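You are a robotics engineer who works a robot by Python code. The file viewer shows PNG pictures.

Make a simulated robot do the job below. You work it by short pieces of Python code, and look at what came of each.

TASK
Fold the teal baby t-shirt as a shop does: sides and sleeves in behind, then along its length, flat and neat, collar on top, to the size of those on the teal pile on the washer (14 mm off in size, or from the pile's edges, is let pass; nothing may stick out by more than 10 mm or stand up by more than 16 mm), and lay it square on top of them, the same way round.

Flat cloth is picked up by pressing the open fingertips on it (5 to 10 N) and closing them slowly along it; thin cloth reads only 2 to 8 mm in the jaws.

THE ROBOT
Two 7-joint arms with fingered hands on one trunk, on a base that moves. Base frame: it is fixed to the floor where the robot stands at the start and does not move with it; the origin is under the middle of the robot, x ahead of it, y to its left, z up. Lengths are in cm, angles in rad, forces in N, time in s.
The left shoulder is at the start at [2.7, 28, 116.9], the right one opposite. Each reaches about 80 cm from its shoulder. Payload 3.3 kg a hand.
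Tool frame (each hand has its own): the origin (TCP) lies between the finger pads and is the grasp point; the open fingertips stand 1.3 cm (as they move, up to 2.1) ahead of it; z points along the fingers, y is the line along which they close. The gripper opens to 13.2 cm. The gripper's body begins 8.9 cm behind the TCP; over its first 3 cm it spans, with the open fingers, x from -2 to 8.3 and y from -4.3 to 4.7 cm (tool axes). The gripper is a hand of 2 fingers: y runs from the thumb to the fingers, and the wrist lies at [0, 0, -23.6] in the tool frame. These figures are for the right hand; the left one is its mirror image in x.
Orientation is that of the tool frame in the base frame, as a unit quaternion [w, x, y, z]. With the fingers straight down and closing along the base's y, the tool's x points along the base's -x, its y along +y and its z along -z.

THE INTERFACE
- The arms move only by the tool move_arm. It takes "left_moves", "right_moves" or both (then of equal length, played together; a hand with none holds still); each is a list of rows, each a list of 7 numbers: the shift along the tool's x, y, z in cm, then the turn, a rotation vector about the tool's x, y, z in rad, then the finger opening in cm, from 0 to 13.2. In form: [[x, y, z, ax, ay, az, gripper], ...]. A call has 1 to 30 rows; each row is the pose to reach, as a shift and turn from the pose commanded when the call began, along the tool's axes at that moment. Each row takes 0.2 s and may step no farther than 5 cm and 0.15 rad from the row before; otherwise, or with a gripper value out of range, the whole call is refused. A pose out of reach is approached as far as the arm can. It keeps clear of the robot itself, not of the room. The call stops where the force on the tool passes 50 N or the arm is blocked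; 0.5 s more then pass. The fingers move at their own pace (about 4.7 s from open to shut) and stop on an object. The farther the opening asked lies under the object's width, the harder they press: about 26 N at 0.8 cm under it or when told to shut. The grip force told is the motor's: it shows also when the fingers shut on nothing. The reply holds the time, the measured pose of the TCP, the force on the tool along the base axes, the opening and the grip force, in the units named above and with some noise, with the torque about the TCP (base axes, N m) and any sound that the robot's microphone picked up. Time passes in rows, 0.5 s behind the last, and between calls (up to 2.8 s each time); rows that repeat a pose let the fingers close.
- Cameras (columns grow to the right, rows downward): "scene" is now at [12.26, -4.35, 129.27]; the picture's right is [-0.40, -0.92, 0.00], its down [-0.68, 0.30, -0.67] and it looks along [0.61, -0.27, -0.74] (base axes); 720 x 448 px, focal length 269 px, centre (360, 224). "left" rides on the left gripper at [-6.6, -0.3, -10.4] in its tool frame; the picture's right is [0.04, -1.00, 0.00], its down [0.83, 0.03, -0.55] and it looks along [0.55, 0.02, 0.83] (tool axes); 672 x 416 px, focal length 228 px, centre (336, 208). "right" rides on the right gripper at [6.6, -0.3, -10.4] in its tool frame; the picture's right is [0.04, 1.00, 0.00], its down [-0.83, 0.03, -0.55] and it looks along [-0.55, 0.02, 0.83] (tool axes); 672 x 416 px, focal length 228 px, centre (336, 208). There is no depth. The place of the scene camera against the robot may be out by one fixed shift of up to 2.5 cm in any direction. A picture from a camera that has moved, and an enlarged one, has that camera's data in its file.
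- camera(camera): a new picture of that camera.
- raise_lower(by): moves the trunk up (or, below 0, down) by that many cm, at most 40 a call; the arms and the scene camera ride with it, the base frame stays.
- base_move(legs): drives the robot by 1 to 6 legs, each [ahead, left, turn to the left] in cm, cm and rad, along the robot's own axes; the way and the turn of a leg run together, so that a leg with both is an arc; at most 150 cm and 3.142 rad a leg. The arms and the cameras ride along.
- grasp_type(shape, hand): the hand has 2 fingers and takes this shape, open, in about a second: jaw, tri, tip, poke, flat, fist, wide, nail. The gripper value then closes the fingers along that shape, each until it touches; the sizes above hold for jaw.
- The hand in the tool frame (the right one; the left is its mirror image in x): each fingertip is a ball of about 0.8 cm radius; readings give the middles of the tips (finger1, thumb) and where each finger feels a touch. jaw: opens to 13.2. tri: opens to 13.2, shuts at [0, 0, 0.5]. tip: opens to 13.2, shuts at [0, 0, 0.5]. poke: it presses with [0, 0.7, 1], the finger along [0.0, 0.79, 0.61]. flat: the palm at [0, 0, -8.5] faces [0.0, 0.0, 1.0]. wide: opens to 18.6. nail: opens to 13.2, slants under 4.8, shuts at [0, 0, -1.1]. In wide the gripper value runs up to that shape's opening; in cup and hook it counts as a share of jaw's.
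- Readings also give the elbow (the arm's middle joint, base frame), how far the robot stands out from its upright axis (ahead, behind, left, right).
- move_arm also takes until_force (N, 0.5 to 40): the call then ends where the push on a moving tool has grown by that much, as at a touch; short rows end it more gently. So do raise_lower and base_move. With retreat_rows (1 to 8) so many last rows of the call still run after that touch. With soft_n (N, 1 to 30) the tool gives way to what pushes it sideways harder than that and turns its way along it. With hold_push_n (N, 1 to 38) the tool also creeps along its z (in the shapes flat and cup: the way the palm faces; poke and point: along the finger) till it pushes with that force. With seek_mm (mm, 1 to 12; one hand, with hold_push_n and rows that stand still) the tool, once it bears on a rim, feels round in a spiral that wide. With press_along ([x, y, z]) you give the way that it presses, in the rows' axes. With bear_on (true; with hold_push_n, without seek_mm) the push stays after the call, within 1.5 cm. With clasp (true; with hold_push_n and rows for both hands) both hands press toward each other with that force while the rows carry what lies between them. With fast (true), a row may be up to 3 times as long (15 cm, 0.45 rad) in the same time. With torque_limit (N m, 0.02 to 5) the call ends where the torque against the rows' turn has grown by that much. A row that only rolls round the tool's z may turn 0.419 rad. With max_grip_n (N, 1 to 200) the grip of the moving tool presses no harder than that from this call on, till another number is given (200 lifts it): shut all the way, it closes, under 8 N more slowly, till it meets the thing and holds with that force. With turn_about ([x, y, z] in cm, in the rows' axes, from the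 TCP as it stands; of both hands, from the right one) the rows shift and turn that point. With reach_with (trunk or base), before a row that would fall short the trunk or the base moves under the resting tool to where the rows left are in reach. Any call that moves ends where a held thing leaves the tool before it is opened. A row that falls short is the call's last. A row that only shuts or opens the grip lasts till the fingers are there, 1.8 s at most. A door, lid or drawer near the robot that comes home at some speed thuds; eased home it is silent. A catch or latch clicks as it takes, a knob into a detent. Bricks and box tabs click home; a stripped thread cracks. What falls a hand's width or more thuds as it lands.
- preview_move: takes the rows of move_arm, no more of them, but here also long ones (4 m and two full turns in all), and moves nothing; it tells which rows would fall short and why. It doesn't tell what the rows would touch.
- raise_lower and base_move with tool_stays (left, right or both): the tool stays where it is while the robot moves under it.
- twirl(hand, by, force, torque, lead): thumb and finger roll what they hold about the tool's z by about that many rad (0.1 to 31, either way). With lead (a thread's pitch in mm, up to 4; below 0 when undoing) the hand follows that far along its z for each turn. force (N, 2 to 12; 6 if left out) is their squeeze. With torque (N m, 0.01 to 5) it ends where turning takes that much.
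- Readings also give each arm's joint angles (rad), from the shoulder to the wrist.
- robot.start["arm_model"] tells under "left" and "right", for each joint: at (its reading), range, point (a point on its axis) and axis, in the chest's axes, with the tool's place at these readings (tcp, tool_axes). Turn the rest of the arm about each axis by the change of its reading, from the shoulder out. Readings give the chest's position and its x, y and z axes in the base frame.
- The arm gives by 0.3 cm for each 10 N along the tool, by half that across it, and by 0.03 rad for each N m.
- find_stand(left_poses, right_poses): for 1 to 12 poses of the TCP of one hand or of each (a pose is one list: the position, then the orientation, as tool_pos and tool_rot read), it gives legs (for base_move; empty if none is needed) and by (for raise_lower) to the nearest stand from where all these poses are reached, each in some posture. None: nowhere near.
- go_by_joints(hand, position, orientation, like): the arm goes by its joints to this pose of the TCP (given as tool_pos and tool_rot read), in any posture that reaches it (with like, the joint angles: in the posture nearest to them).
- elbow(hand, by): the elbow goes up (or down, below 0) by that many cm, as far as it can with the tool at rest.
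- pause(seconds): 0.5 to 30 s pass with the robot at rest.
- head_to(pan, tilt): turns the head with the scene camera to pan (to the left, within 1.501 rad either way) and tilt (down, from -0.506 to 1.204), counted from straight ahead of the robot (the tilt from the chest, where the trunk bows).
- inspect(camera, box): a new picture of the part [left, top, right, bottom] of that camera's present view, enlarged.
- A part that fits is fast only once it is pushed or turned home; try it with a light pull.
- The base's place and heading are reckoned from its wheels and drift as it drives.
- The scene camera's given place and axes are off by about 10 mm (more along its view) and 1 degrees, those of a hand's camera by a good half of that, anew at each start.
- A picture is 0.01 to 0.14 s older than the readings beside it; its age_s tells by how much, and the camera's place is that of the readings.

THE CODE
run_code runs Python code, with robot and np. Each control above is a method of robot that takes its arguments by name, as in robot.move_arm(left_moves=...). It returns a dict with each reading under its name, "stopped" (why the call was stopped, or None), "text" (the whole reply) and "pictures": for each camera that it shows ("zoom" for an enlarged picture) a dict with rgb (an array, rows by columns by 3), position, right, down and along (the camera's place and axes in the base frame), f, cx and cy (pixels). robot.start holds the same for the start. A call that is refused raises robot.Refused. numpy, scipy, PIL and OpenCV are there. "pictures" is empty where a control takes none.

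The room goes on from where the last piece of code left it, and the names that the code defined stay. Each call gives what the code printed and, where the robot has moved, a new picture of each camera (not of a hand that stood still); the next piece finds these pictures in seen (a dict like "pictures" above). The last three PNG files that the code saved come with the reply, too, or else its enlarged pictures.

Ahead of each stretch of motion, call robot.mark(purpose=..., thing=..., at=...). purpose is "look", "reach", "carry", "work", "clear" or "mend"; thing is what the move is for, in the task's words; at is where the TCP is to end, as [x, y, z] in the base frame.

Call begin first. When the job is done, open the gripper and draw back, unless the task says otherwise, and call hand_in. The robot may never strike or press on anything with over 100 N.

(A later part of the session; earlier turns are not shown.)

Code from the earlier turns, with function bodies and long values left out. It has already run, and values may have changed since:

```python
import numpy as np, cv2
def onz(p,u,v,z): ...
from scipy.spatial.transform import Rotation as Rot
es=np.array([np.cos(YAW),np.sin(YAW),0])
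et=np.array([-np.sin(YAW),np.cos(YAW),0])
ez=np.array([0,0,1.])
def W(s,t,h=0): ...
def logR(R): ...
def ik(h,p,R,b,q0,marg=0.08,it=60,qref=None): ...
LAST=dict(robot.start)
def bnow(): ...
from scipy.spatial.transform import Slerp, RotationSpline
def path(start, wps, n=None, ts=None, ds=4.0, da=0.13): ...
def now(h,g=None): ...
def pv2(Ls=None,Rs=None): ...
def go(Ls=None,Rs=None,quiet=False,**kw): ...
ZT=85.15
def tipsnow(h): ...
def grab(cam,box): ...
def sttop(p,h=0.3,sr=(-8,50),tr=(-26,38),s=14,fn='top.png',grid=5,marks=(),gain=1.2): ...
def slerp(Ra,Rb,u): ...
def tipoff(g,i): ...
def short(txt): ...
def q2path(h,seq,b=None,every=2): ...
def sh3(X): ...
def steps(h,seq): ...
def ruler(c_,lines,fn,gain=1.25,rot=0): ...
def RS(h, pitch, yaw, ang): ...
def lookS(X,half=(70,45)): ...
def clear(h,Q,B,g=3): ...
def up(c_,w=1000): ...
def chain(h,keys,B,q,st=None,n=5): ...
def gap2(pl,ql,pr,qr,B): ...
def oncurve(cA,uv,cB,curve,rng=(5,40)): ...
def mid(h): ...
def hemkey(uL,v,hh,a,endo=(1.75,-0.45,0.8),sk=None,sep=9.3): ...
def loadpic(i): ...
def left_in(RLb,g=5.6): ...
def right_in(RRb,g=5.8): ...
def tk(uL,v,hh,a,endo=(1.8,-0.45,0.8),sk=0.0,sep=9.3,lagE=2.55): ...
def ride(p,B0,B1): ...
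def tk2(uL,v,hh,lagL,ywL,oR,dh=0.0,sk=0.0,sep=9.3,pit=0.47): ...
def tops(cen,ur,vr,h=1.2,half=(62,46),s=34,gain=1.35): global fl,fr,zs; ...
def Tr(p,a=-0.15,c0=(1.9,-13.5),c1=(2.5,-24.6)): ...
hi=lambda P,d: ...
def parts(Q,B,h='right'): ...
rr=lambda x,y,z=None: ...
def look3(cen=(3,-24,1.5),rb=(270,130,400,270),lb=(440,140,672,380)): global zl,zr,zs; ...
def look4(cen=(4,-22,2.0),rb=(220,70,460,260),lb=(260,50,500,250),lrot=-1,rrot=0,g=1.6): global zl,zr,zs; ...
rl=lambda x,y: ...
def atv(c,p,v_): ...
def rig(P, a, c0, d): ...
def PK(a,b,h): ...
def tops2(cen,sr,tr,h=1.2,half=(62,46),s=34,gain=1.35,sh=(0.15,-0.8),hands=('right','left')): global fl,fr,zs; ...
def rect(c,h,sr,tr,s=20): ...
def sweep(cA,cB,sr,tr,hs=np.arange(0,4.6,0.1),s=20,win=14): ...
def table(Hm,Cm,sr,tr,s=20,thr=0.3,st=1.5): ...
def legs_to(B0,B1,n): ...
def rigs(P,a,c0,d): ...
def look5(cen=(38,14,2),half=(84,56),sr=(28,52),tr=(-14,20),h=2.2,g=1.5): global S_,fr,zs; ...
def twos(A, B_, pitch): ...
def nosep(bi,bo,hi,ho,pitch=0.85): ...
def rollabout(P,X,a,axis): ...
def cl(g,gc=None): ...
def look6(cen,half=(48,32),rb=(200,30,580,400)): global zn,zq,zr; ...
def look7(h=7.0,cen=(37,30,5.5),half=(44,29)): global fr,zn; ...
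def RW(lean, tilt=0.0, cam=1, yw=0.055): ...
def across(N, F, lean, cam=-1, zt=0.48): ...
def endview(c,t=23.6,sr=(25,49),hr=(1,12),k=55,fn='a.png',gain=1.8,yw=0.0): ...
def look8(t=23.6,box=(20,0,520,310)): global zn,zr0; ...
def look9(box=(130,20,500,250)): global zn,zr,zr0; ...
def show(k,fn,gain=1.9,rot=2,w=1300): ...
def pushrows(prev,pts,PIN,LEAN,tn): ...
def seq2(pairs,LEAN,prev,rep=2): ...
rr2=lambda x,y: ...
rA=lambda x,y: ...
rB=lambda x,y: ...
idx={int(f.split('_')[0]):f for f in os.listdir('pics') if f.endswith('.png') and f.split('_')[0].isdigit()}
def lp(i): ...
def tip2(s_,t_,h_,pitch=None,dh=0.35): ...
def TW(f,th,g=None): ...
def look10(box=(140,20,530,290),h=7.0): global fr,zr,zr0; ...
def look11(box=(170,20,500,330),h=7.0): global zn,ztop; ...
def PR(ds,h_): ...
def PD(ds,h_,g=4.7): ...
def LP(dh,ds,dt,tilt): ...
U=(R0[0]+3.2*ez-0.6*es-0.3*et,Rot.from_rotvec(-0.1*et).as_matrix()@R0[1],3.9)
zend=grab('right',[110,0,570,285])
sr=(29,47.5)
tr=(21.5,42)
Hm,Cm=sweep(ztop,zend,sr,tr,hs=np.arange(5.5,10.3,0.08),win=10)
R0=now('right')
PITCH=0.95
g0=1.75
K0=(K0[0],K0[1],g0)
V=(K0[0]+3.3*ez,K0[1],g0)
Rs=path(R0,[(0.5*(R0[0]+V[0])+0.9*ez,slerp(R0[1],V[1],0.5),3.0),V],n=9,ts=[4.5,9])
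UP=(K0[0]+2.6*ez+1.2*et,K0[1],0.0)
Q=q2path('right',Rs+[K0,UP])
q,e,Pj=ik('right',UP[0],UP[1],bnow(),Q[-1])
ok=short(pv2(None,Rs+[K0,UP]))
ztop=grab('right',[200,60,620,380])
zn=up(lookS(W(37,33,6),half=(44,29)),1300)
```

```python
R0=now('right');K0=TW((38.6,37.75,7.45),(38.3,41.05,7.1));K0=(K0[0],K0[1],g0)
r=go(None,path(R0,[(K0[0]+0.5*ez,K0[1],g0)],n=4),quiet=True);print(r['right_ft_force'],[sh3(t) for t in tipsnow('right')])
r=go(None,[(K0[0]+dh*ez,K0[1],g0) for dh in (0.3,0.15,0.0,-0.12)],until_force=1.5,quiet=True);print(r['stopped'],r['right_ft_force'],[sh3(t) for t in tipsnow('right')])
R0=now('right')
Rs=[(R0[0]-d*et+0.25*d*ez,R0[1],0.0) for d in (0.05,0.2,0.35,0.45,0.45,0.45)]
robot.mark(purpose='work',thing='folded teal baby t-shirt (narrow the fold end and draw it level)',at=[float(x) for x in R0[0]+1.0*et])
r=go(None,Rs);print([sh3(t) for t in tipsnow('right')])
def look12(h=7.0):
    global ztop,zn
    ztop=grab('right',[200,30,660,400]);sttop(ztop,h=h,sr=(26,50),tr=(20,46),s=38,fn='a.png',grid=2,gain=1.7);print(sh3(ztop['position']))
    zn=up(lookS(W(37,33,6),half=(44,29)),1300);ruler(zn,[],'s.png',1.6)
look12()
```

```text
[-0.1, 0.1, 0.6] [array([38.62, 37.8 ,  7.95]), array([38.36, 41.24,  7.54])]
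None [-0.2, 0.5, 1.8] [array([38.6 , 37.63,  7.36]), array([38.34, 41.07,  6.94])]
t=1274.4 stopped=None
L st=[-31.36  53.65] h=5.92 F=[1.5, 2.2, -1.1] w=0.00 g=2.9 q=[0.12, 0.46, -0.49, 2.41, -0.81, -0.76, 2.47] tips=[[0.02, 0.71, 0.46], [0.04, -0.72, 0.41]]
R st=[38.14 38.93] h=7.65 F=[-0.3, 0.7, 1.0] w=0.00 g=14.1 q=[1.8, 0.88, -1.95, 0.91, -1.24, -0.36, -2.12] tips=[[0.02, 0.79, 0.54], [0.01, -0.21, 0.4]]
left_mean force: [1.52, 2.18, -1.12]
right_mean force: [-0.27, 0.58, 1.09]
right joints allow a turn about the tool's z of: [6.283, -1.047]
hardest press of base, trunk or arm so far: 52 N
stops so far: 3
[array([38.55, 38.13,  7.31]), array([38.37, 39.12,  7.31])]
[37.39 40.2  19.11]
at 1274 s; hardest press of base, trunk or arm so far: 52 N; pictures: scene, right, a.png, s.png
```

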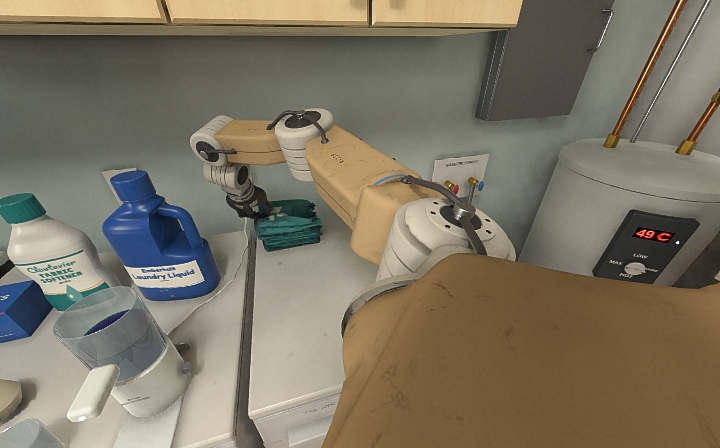

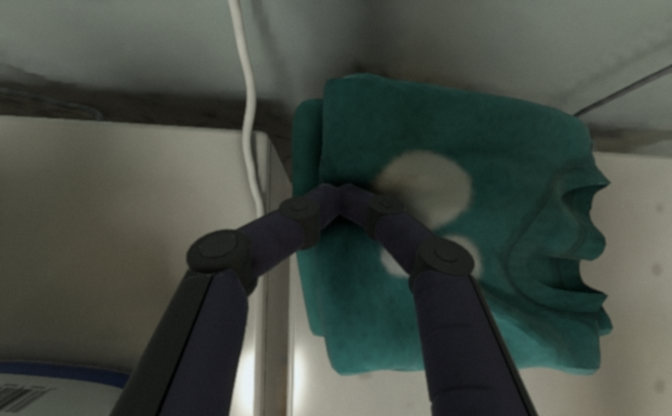

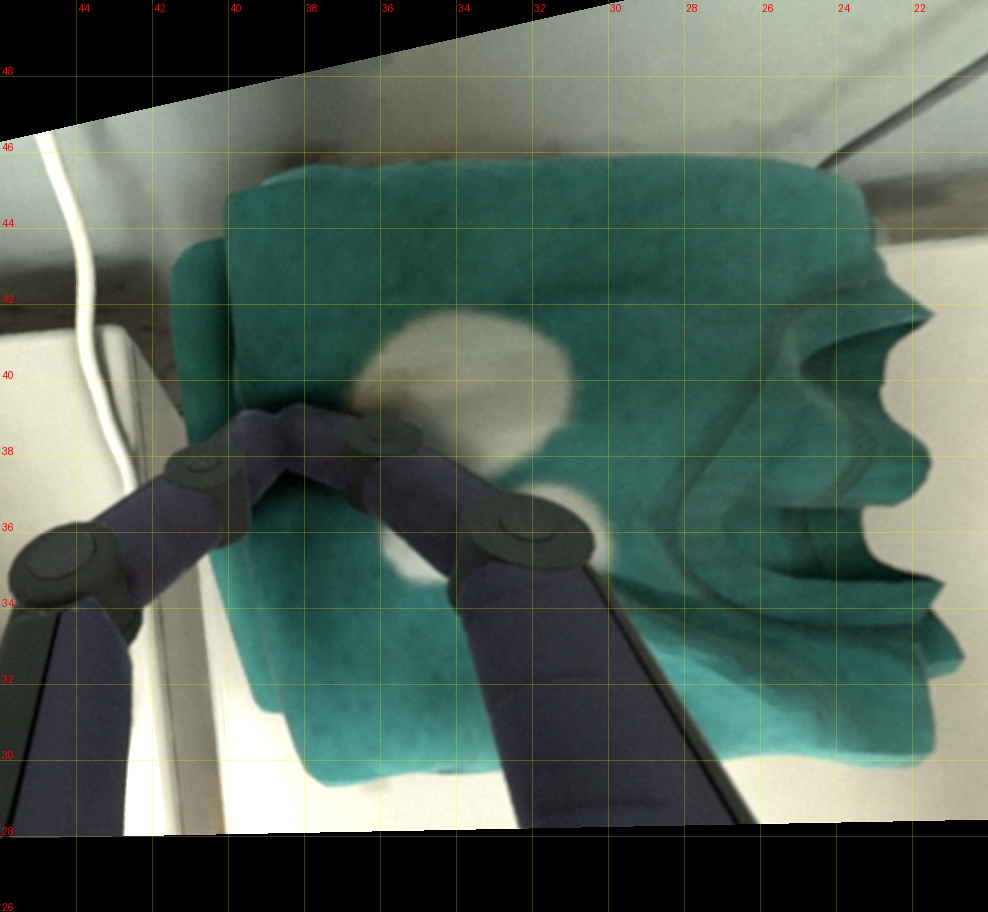

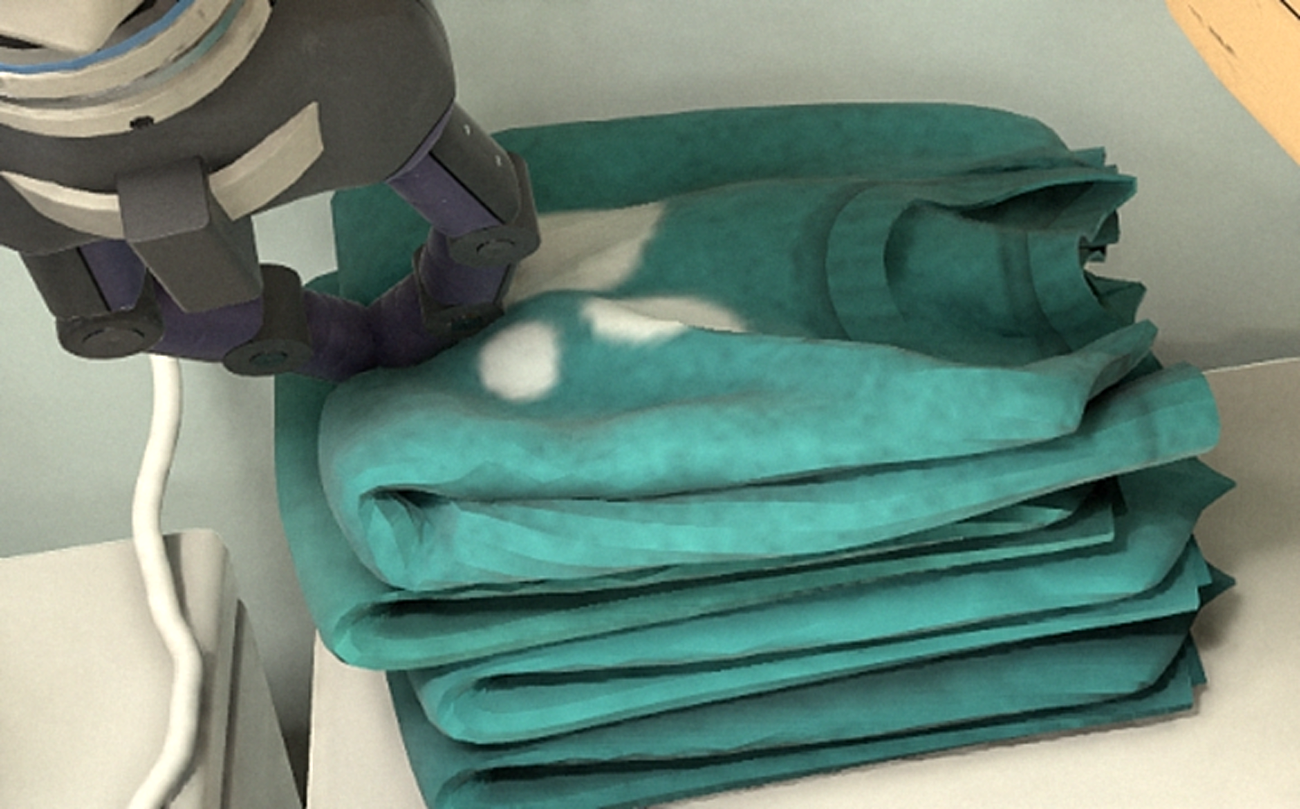

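```python
look12()
print([sh3(t) for t in tipsnow('right')], PITCH)
```

```text
[37.39 40.2  19.11]
[array([38.55, 38.13,  7.31]), array([38.37, 39.12,  7.31])] 0.95
at 1274 s; hardest press of base, trunk or arm so far: 52 N; pictures: a.png, s.png
```

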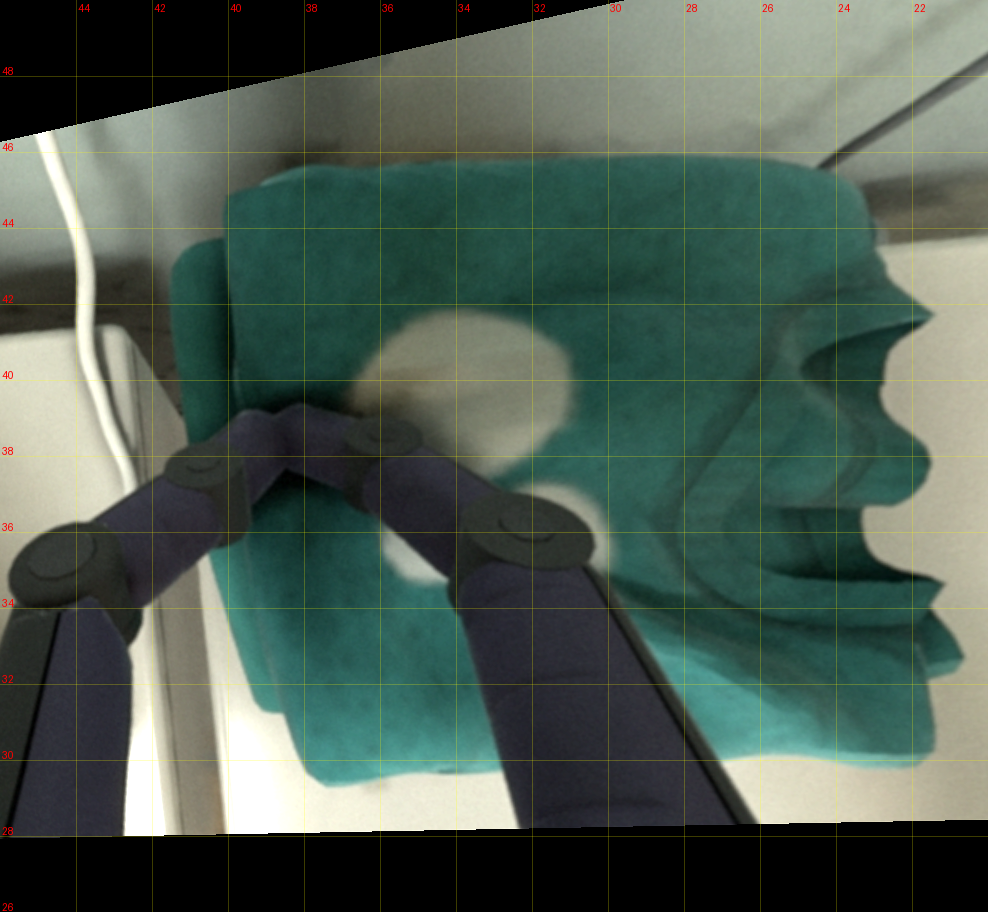

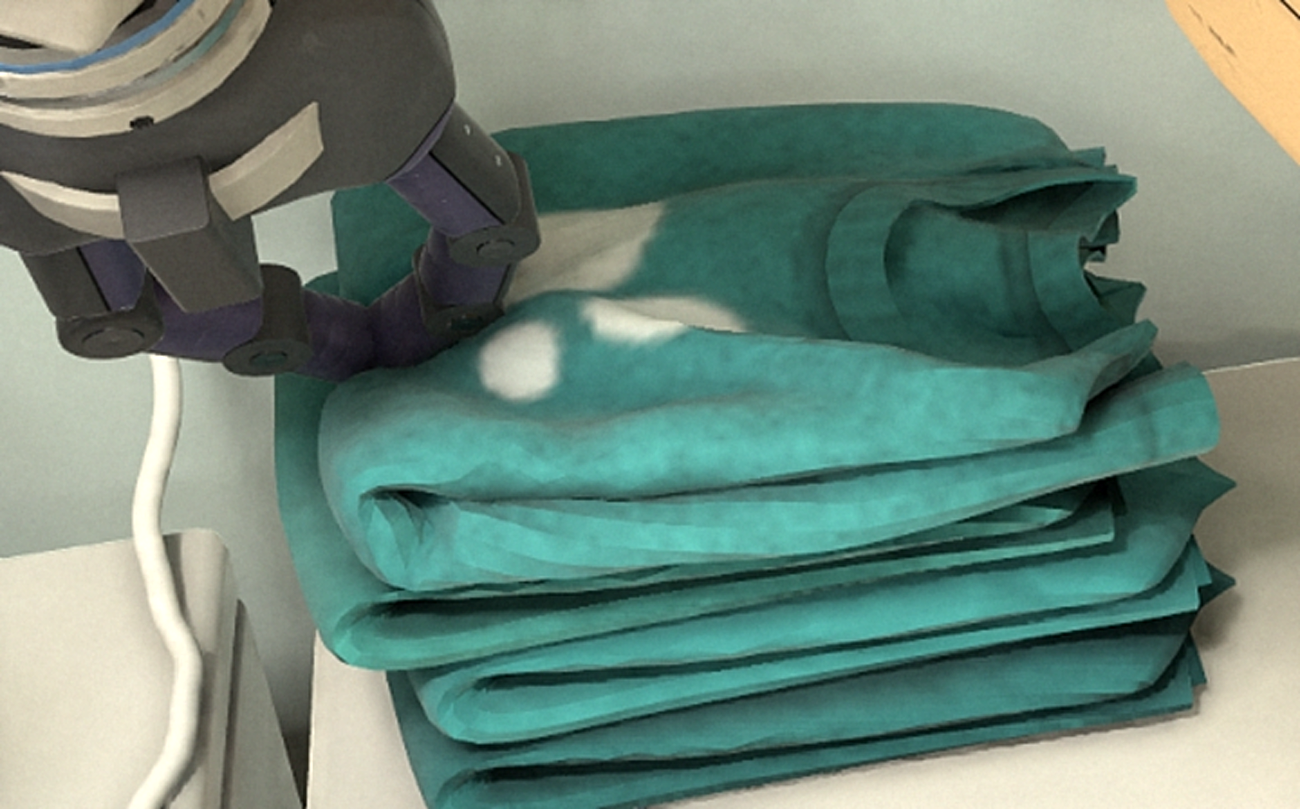

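```python
print(len(idx), idx[-3:] if isinstance(idx,list) else type(idx))
zq=up(lookS(W(33,31,3.5),half=(46,30)),1400);ruler(zq,[],'s.png',1.6);print(sh3(zq['position']))
```

```text
2038 <class 'dict'>
[-31.95  21.26  47.44]
at 1274 s; hardest press of base, trunk or arm so far: 52 N; pictures: s.png
```

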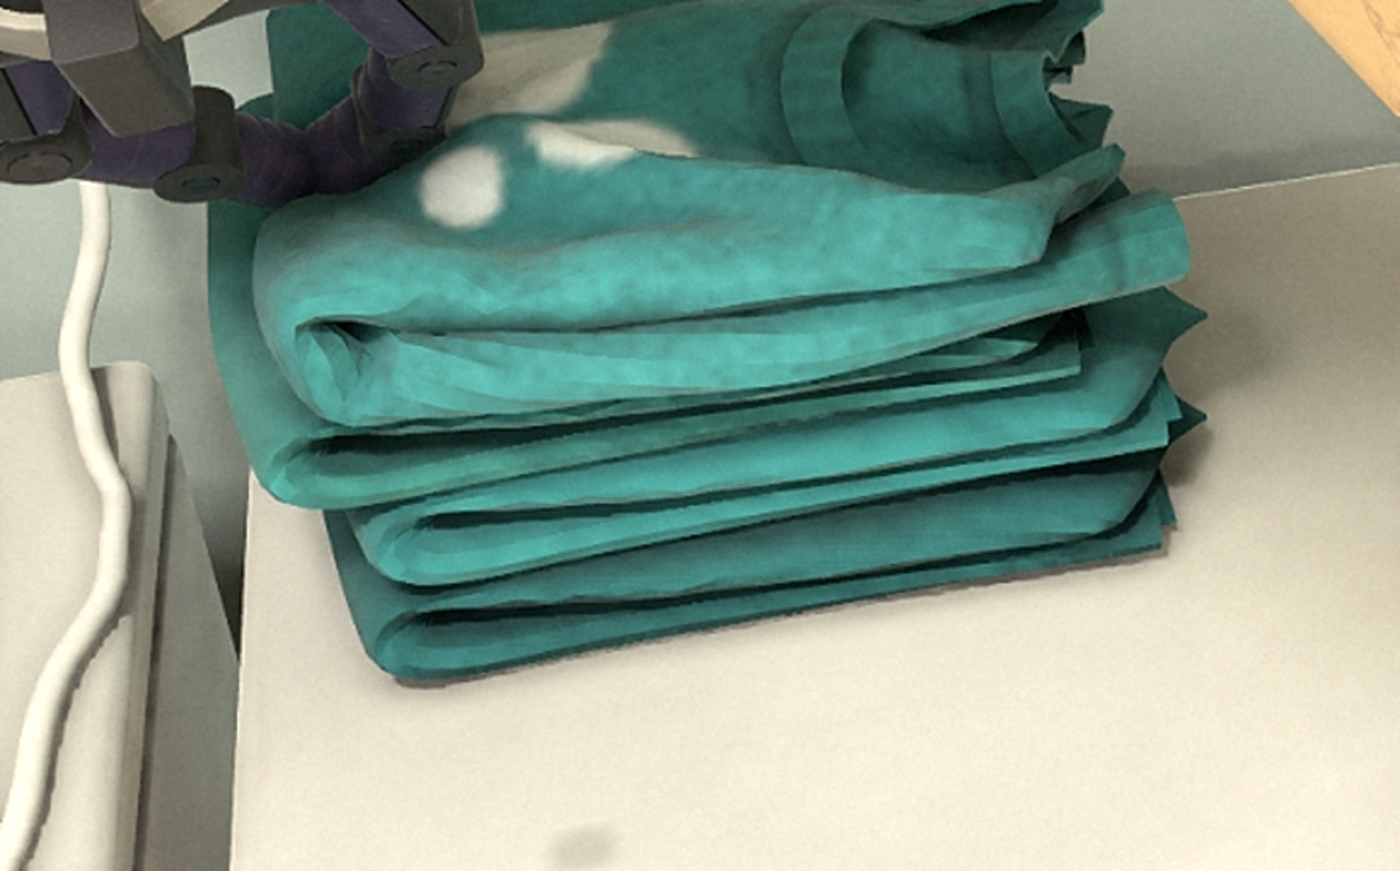

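```python
pts={'hem corner':[(1160,545),(1167,443),(1079,372)],'fold bottom':[(410,679),(415,585),(305,508)],'neck pt':[(1206,418),(1208,314),None]}
for dh in (1.95,2.05):
  print('dh',dh)
  for k,v in pts.items():
    h0={'hem corner':0.25,'fold bottom':0.2,'neck pt':1.3}[k]
    print(k,[sh3(onz(zq,*p,ZT+h0+i*dh)).round(2).tolist() for i,p in enumerate(v) if p])
# packet near edge
for p,h in [((350,425),6.15),((600,405),6.2),((800,380),6.25),((900,355),6.4),((1050,312),6.6),((1185,275),6.9),((1040,262),7.9)]:
    print(p,sh3(onz(zq,*p,ZT+h)))
print(sorted(idx.items())[:5], sorted(idx.items())[-3:])
```

```text
dh 1.95
hem corner [[32.28, 22.61, 0.25], [33.02, 22.25, 2.2], [32.99, 23.8, 4.15]]
fold bottom [[30.76, 37.1, 0.2], [31.12, 36.67, 2.15], [31.27, 38.33, 4.1]]
neck pt [[35.06, 21.43, 1.3], [35.97, 21.17, 3.25]]
dh 2.05
hem corner [[32.28, 22.61, 0.25], [32.88, 22.25, 2.3], [32.69, 23.78, 4.35]]
fold bottom [[30.76, 37.1, 0.2], [30.98, 36.64, 2.25], [30.98, 38.25, 4.3]]
neck pt [[35.06, 21.43, 1.3], [35.82, 21.17, 3.35]]
(350, 425) [30.82 37.04  6.15]
(600, 405) [30.53 32.5   6.2 ]
(800, 380) [30.58 28.84  6.25]
(900, 355) [30.84 26.97  6.4 ]
(1050, 312) [31.47 24.13  6.6 ]
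(1185, 275) [31.81 21.53  6.9 ]
(1040, 262) [31.22 24.18  7.9 ]
[(0, '000_right.png'), (1, '001_left.png'), (2, '002_zoom.png'), (3, '003_zoom.png'), (4, '004_zoom.png')] [(2979, '2979_zoom.png'), (2980, '2980_right.png'), (2981, '2981_left.png')]
at 1274 s; hardest press of base, trunk or arm so far: 52 N; pictures: none, as the robot has not moved
```

```python
B=bnow();q0=np.array(LAST['right_joint angles']);print(q0.round(2),B)
PITCH=0.95
def TP(t,h=5.1,s=38.7): return TW((s+2.0,t-11.0,h+5.3),(s,t,h))
K=[TW((38.5,37.8,9.6),(38.4,39.45,9.6),0.0),TW((40,32.5,12),(38.7,42.5,9.5)),TP(42.5),TP(40.0)]
for k in K: print(sh3(k[0]),round(k[2],1),'wrist',sh3(k[0]-23.6*k[1][:,2]))
E,Q=chain('right',K,B,q0,st=now('right'));print(E.round(2).max(),Q[4::5].round(2),[c.min().round(1) for c in clear('right',Q,B,g=10)])
# sandwich poses at hem end
for az in (0.9,1.2,1.5):
  for pit in (0.1,0.35,0.6):
    o=[]
    for ang in (np.pi/2,-np.pi/2):
        R=RS('right',pit,az,ang);best=None
        for qq in (q0,Q[-1]):
            E2,Q2=chain('right',[(W(36,21,13),R,4),(W(38.3,23,7.0),R,4)],B,qq,st=K[-1],n=14)
            if best is None or E2[-1]<best[0]: best=(E2[-1].round(2),E2.max().round(2),Q2[-1].round(2).tolist())
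        o.append(best)
    print(az,pit,o)
```

```text
[ 1.8   0.88 -1.95  0.91 -1.24 -0.36 -2.12] (0.63, 0.99, 1.216, 0.28000000000000114)
[38.17 38.61  9.99] 0.0 wrist [24.47 37.78 29.19]
[39.06 37.56 11.13] 8.7 wrist [24.58 40.28 29.57]
[39.38 37.11  8.09] 10.7 wrist [23.55 42.28 24.81]
[39.38 34.61  8.09] 10.7 wrist [23.55 39.78 24.81]
0.03 [[ 1.85  0.97 -1.91  1.01 -1.25 -0.36 -2.08]
 [ 1.85  0.81 -2.    0.79 -1.32 -0.35 -2.27]
 [ 1.74  0.7  -2.09  0.7  -1.28 -0.39 -2.33]
 [ 1.78  0.82 -2.08  0.89 -1.31 -0.45 -2.28]] [np.float64(15.9), np.float64(12.2), np.float64(15.2)]
0.9 0.1 [(np.float64(19.95), np.float64(22.61), [0.7, 0.76, -2.49, 0.67, -1.39, -1.93, -1.55]), (np.float64(0.01), np.float64(0.01), [2.53, 2.33, -2.38, 1.37, -0.21, 0.38, -2.23])]
0.9 0.35 [(np.float64(23.72), np.float64(24.77), [1.4, 1.13, -2.49, 1.82, -1.39, -1.93, -2.41]), (np.float64(0.01), np.float64(0.01), [2.41, 2.23, -2.22, 1.47, -0.47, 0.15, -2.13])]
0.9 0.6 [(np.float64(26.63), np.float64(27.27), [1.82, 1.27, -2.49, 2.14, -1.39, -1.5, -2.92]), (np.float64(0.02), np.float64(0.02), [2.32, 2.06, -2.1, 1.46, -0.74, 0.03, -1.99])]
1.2 0.1 [(np.float64(25.08), np.float64(31.35), [0.41, 0.72, -2.49, 0.3, -1.39, -1.93, -1.24]), (np.float64(0.09), np.float64(0.09), [2.85, 2.07, -2.49, 0.69, -0.83, 0.89, -2.68])]
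1.2 0.35 [(np.float64(31.34), np.float64(32.41), [1.42, 1.11, -2.49, 1.88, -1.39, -1.93, -2.53]), (np.float64(0.03), np.float64(0.03), [2.5, 2.0, -2.35, 1.0, -0.68, 0.67, -2.36])]
1.2 0.6 [(np.float64(33.63), np.float64(34.26), [1.65, 1.23, -2.49, 2.16, -1.39, -1.72, -2.92]), (np.float64(0.03), np.float64(0.03), [2.35, 1.86, -2.22, 1.04, -0.85, 0.5, -2.29])]
1.5 0.1 [(np.float64(30.81), np.float64(40.21), [0.41, 0.72, -2.49, 0.3, -1.39, -1.93, -1.19]), (np.float64(8.45), np.float64(8.45), [2.62, 1.95, -2.49, 0.77, -0.83, 1.19, -2.59])]
1.5 0.35 [(np.float64(39.57), np.float64(40.36), [1.47, 1.12, -2.49, 2.02, -1.39, -1.93, -2.71]), (np.float64(4.69), np.float64(4.69), [2.27, 1.8, -2.49, 0.87, -0.43, 1.11, -2.21])]
1.5 0.6 [(np.float64(40.5), np.float64(41.25), [1.47, 1.18, -2.49, 2.14, -1.39, -1.93, -2.92]), (np.float64(1.18), np.float64(1.18), [1.86, 1.58, -2.49, 0.73, 0.03, 1.13, -1.77])]
at 1274 s; hardest press of base, trunk or arm so far: 52 N; pictures: none, as the robot has not moved
```

```python
def TP(t,h=5.1,s=38.7): return TW((s+3.6,t-10.6,h+5.3),(s,t,h))
p0=now('right',0.0)
K1=(p0[0]+1.8*ez,p0[1],0.0)
K2=TW((41.0,33.5,12.0),(38.7,42.3,9.6));K3=TP(42.6,7.5);K4=TP(42.5)
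for k in (K2,K3,K4): print(sh3(k[0]),round(k[2],1),'wrist',sh3(k[0]-23.6*k[1][:,2]))
seq=path(p0,[K1],n=2)+path(K1,[K2,K3],n=18,ts=[2,3])+path(K3,[K4],n=4)
print(steps('right',seq),short(pv2(Rs=seq)))
robot.mark(purpose='mend',thing='top shirt of the teal pile',at=K4[0].round(1).tolist())
r=go(Rs=seq,until_force=6);print([sh3(t) for t in tipsnow('right')])
look12()
```

```text
[39.55 37.92 11.17] 7.8 wrist [24.75 39.06 29.52]
[40.17 37.36 10.49] 10.7 wrist [23.75 40.15 27.22]
[40.17 37.26  8.09] 10.7 wrist [23.75 40.05 24.82]
(np.float64(0.9), np.float64(0.034)) every row is in reach
t=1280.2 stopped=None
L st=[-31.36  53.65] h=5.92 F=[1.4, 2.3, -1.3] w=0.04 g=3.0 q=[0.12, 0.46, -0.49, 2.41, -0.81, -0.76, 2.47] tips=[[0.02, 0.71, 0.46], [0.04, -0.72, 0.41]]
R st=[40.17 37.33] h=8.14 F=[-0.1, -0.1, 0.7] w=10.75 g=0.1 q=[1.8, 0.83, -2.09, 0.92, -1.21, -0.45, -2.42] tips=[[0.05, 6.15, 0.62], [-0.01, -6.36, 0.54]]
right joints allow a turn about the tool's z of: [6.283, -0.698]
hardest press of base, trunk or arm so far: 52 N
stops so far: 3
[array([42.42, 32.03, 10.39]), array([38.7 , 42.69,  5.  ])]
[37.46 41.75 18.48]
at 1280 s; hardest press of base, trunk or arm so far: 52 N; pictures: scene, right, a.png, s.png
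```

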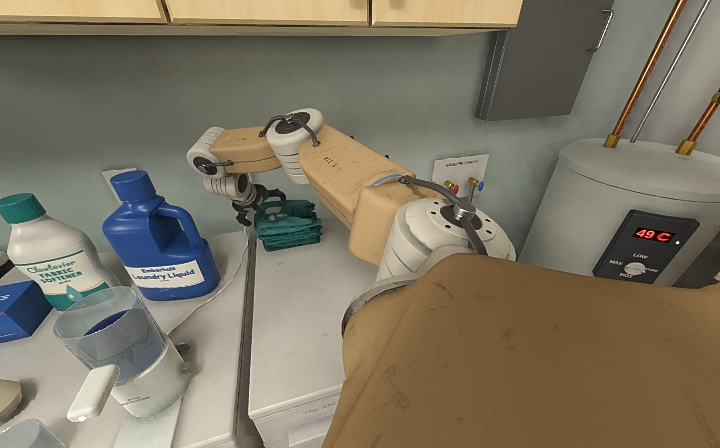

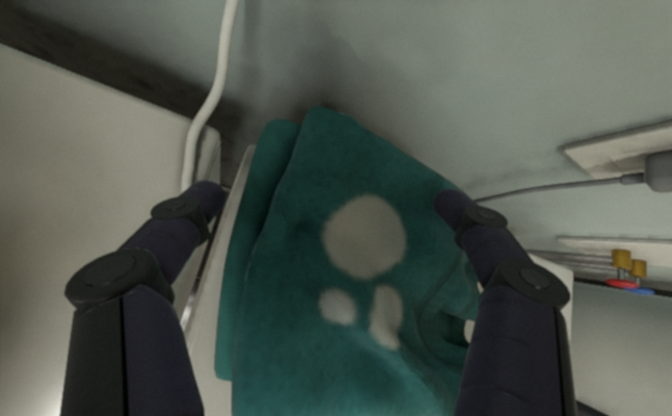

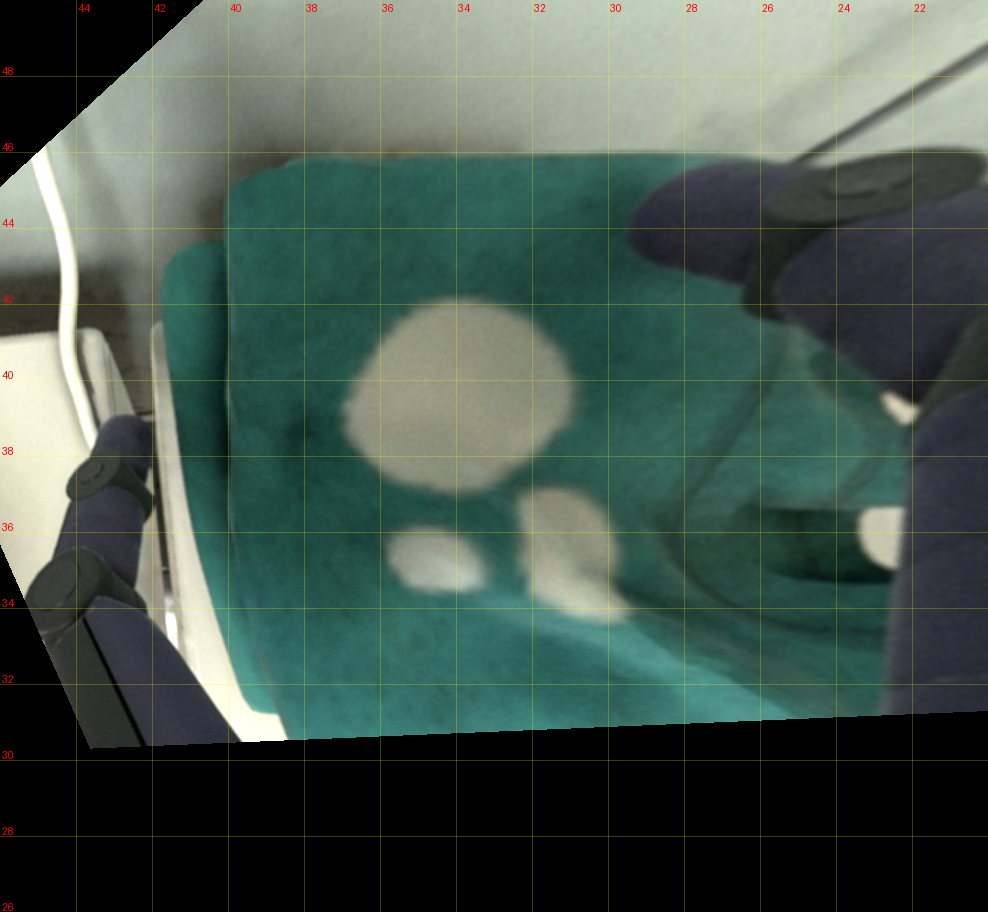

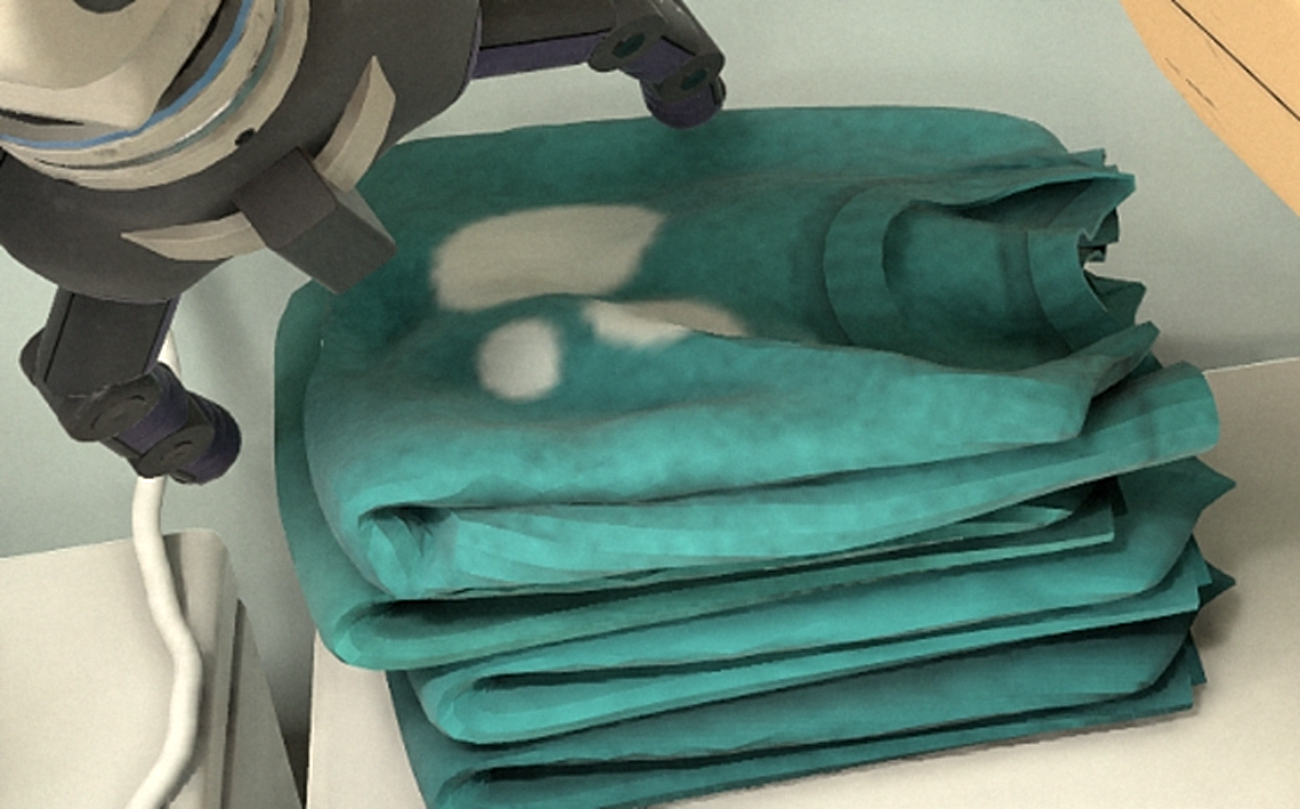

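```python
K5=(K4[0]-2.0*et,K4[1],K4[2])
robot.mark(purpose='mend',thing='top shirt of the teal pile',at=K5[0].round(1).tolist())
r=go(Rs=path(K4,[K5],n=8),until_force=5);print([sh3(t) for t in tipsnow('right')])
ztop=grab('right',[190,40,600,416]);sttop(ztop,h=7,sr=(26,50),tr=(19,45),s=38,fn='a.png',grid=2,gain=1.7);print(sh3(ztop['position']))
zq=up(lookS(W(33,31,3.5),half=(46,30)),1400);ruler(zq,[],'s.png',1.6)
```

```text
t=1282.3 stopped=None
L st=[-31.37  53.66] h=5.91 F=[1.4, 2.3, -1.3] w=0.04 g=2.8 q=[0.12, 0.46, -0.49, 2.41, -0.81, -0.76, 2.47] tips=[[0.02, 0.71, 0.46], [0.04, -0.72, 0.41]]
R st=[40.15 35.2 ] h=8.08 F=[-0.4, 1.2, 1.3] w=10.73 g=0.0 q=[1.83, 0.92, -2.09, 1.04, -1.22, -0.49, -2.4] tips=[[0.05, 6.15, 0.62], [0.02, -6.23, 0.42]]
right_touch: [-, [-0.4, -5.76, 0.83]]
right joints allow a turn about the tool's z of: [6.283, -0.698]
hardest press of base, trunk or arm so far: 52 N
stops so far: 3
[array([42.42, 29.91, 10.32]), array([38.64, 40.48,  5.11])]
[37.42 39.6  18.41]
at 1283 s; hardest press of base, trunk or arm so far: 52 N; pictures: scene, right, a.png, s.png
```

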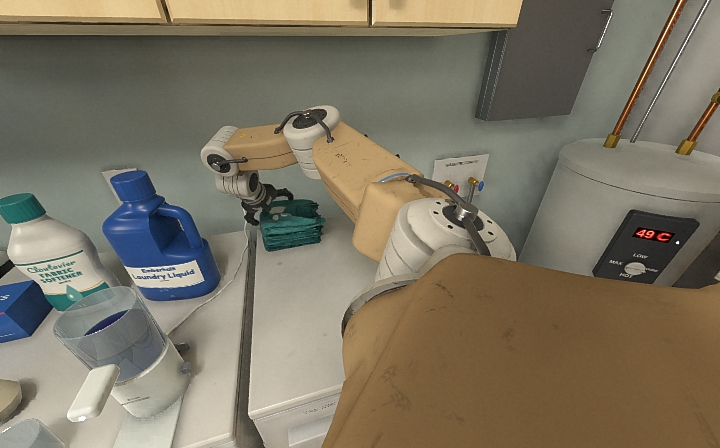

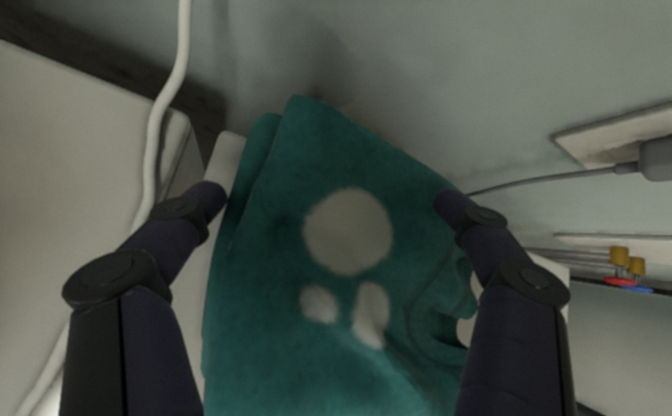

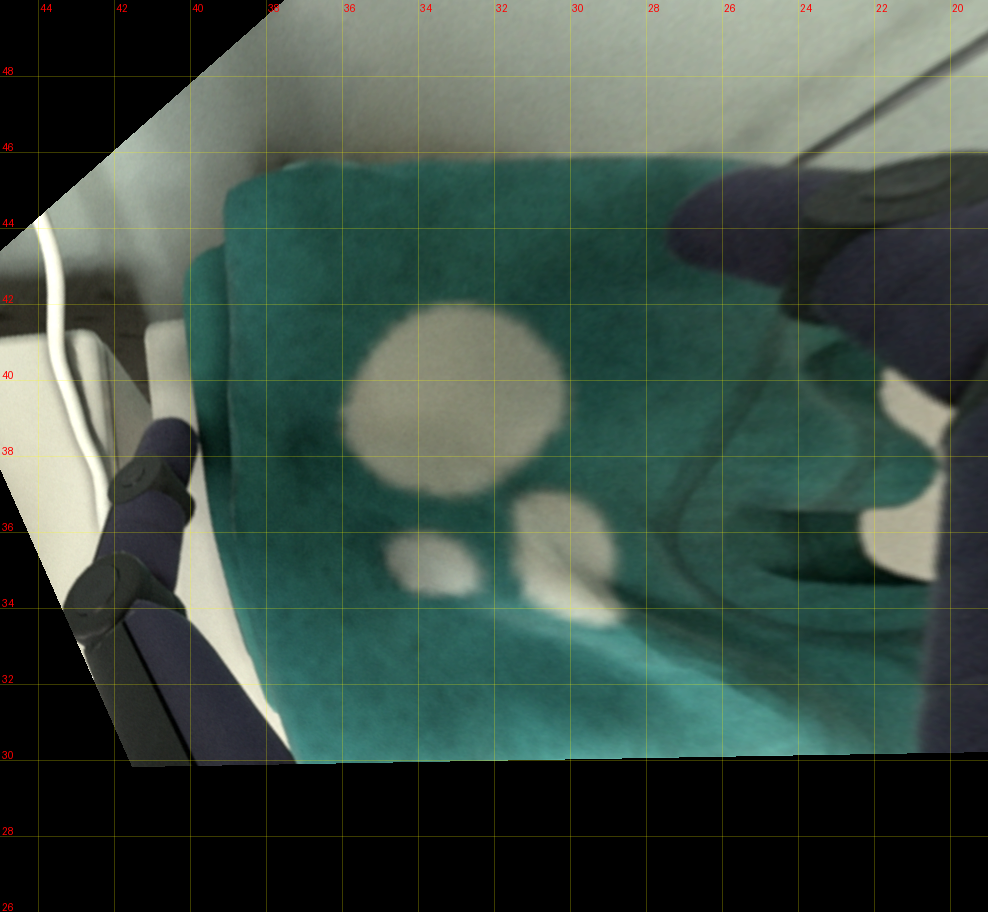

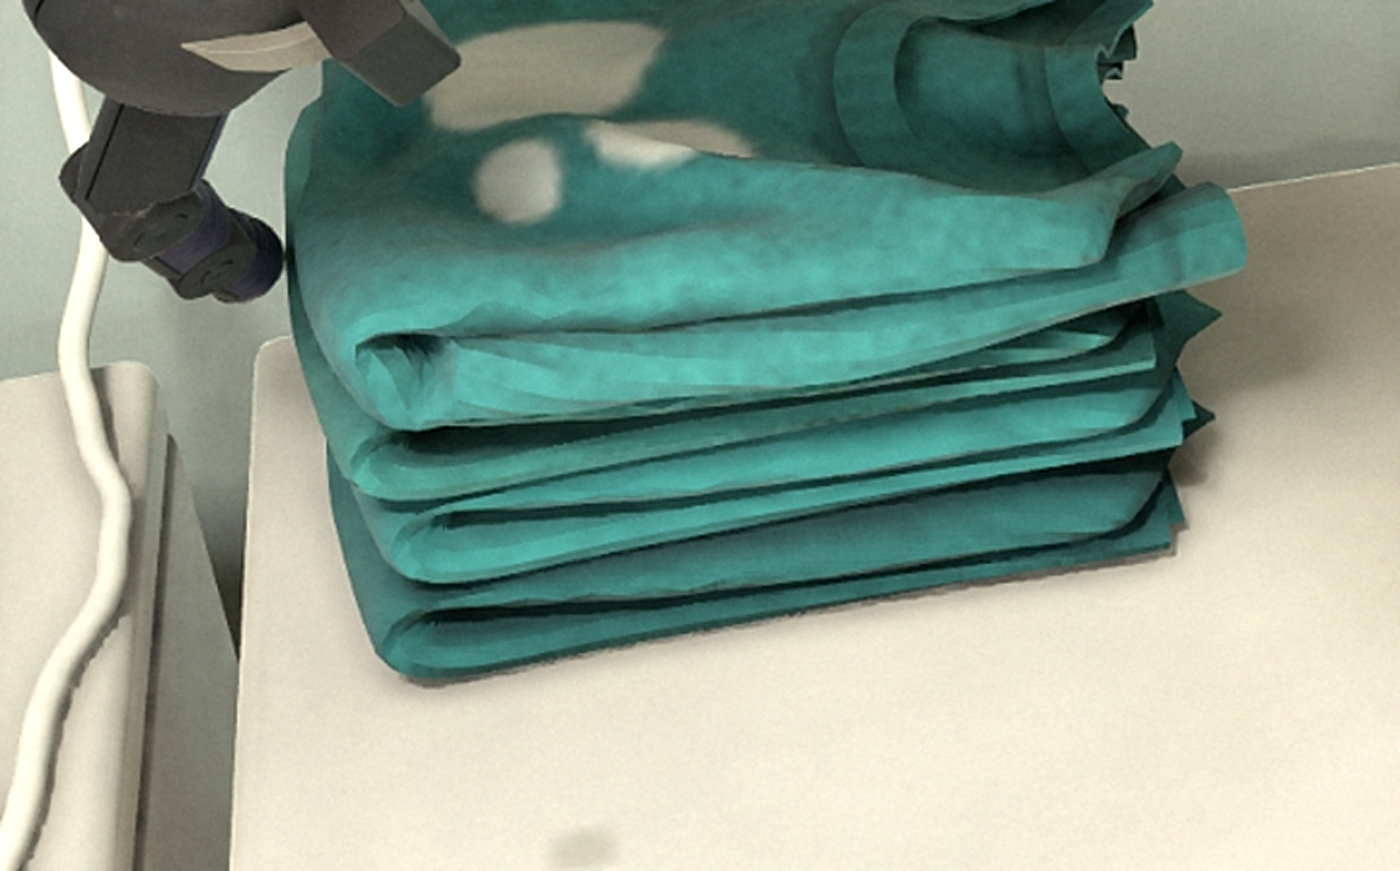

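```python
B=bnow();q0=np.array(LAST['right_joint angles'])
Rsw=RS('right',0.3,1.15,-np.pi/2)
c0=now('right',K5[2]);c0=(c0[0],c0[1],K5[2])
A1=(K5[0]+0.9*et+1.5*ez,K5[1],K5[2]);A2=(K5[0]+0.5*et+7*ez,K5[1],9.5)
Rm=Slerp([0,1],Rot.from_matrix([K5[1],Rsw]))([0.4,0.8]).as_matrix()
A3=(W(38.5,26,17.5),Rm[0],7.5);A4=(W(37,17.5,13.5),Rm[1],5.0);A5=(W(36.6,16.5,8.6),Rsw,4.0)
print(np.linalg.norm(logR(Rsw@K5[1].T)))
seq=path(c0,[A1,A2,A3,A4,A5],n=28)
print(steps('right',seq),short(pv2(Rs=seq)))
q=q0
for i,(p,R,g) in enumerate(seq):
    q,e,P=ik('right',p,R,B,q,it=30)
    if i%3==0: print(i,round(e,2),'tips',[sh3(p+R@tipoff(g,j)).round(1).tolist() for j in (0,1)],'wr',sh3(P[5]).round(0),'el',sh3(P[3]).round(0),'sh',sh3(P[1]).round(0),q.round(2))
print(sh3(LAST['right_elbow']) if 'right_elbow' in LAST else list(LAST.keys()))
```

```text
1.7931863618393544
(np.float64(2.68), np.float64(0.073)) every row is in reach
0 0.0 tips [[42.3, 30.9, 12.3], [38.7, 41.4, 7.0]] wr [24. 39. 27.] el [11. 22. 36.] sh [-16.  13.  32.] [ 1.85  0.89 -2.08  0.99 -1.25 -0.47 -2.42]
3 0.0 tips [[42.0, 30.7, 17.2], [38.8, 40.3, 13.0]] wr [24. 38. 33.] el [11. 20. 39.] sh [-16.  13.  32.] [ 2.    0.93 -2.06  1.02 -1.35 -0.45 -2.46]
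6 0.0 tips [[41.5, 28.3, 17.1], [38.6, 38.0, 15.3]] wr [25. 32. 35.] el [12. 14. 38.] sh [-16.  13.  32.] [ 2.12  1.14 -1.98  1.18 -1.35 -0.41 -2.43]
9 0.0 tips [[40.7, 25.0, 16.7], [38.1, 34.4, 17.1]] wr [26. 25. 36.] el [12.  7. 36.] sh [-16.  13.  32.] [ 2.24  1.38 -1.91  1.32 -1.37 -0.37 -2.43]
12 0.0 tips [[39.8, 22.1, 16.0], [37.7, 30.7, 18.3]] wr [26. 18. 36.] el [11.  2. 33.] sh [-16.  13.  32.] [ 2.33  1.59 -1.83  1.38 -1.38 -0.3  -2.48]
15 0.0 tips [[39.0, 19.8, 14.8], [37.5, 27.1, 18.6]] wr [27. 12. 35.] el [ 9. -1. 30.] sh [-16.  13.  32.] [ 2.4   1.76 -1.76  1.37 -1.38 -0.21 -2.54]
18 0.0 tips [[38.2, 17.5, 13.1], [37.3, 23.4, 17.9]] wr [27.  6. 32.] el [ 7. -4. 27.] sh [-16.  13.  32.] [ 2.45  1.91 -1.7   1.31 -1.37 -0.08 -2.62]
21 0.0 tips [[37.4, 16.2, 11.2], [37.2, 20.5, 16.6]] wr [27.  1. 27.] el [ 6. -5. 24.] sh [-16.  13.  32.] [ 2.49  2.02 -1.69  1.19 -1.35  0.07 -2.69]
24 0.0 tips [[36.9, 15.9, 9.0], [37.1, 18.8, 14.5]] wr [28. -2. 22.] el [ 5. -5. 22.] sh [-16.  13.  32.] [ 2.55  2.09 -1.74  1.04 -1.32  0.23 -2.75]
27 0.02 tips [[36.5, 16.2, 5.8], [37.1, 17.7, 11.2]] wr [27. -4. 16.] el [ 5. -4. 21.] sh [-16.  13.  32.] [ 2.63  2.11 -1.9   0.79 -1.28  0.46 -2.85]
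[11.35 20.5  35.15]
at 1283 s; hardest press of base, trunk or arm so far: 52 N; pictures: scene
```

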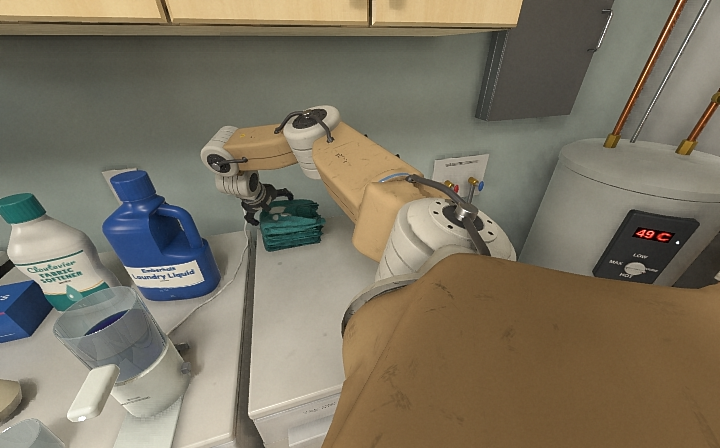

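```python
A5=(W(37.2,17.3,8.4),Rsw,4.0)
seq=path(c0,[A1,A2,A3,A4,A5],n=22);print(steps('right',seq))
robot.mark(purpose='reach',thing='teal baby t-shirt, hem end',at=A5[0].round(1).tolist())
r=go(Rs=seq,until_force=8);print([sh3(t) for t in tipsnow('right')])
zr0=grab('right',[30,0,560,330]);print(sh3(zr0['position']));endview(zr0,t=22.3,yw=0.1,hr=(0,12))
ruler(up(zr0,1300),[],'r.png',1.7,rot=1)
zq=up(lookS(W(37,29,5.5),half=(46,32)),1400);ruler(zq,[],'s.png',1.6)
```

```text
(np.float64(3.36), np.float64(0.092))
t=1296.4 stopped=None
L st=[-31.36  53.64] h=5.92 F=[1.3, 2.3, -1.3] w=0.02 g=3.5 q=[0.13, 0.46, -0.48, 2.4, -0.81, -0.75, 2.48] tips=[[0.02, 0.71, 0.46], [0.04, -0.72, 0.41]]
R st=[37.17 17.31] h=8.37 F=[-0.4, 0.2, 0.8] w=3.90 g=0.1 q=[2.42, 2.12, -2.03, 1.01, -0.92, 0.64, -2.52] tips=[[-0.03, 2.74, 0.55], [-0.05, -2.84, 0.53]]
right joints allow a turn about the tool's z of: [5.934, -1.571]
hardest press of base, trunk or arm so far: 52 N
stops so far: 3
[array([37.01, 17.07,  5.59]), array([37.7 , 18.56, 10.92])]
[39.05  6.37 11.28]
at 1296 s; hardest press of base, trunk or arm so far: 52 N; pictures: scene, right, a.png, r.png, s.png
```

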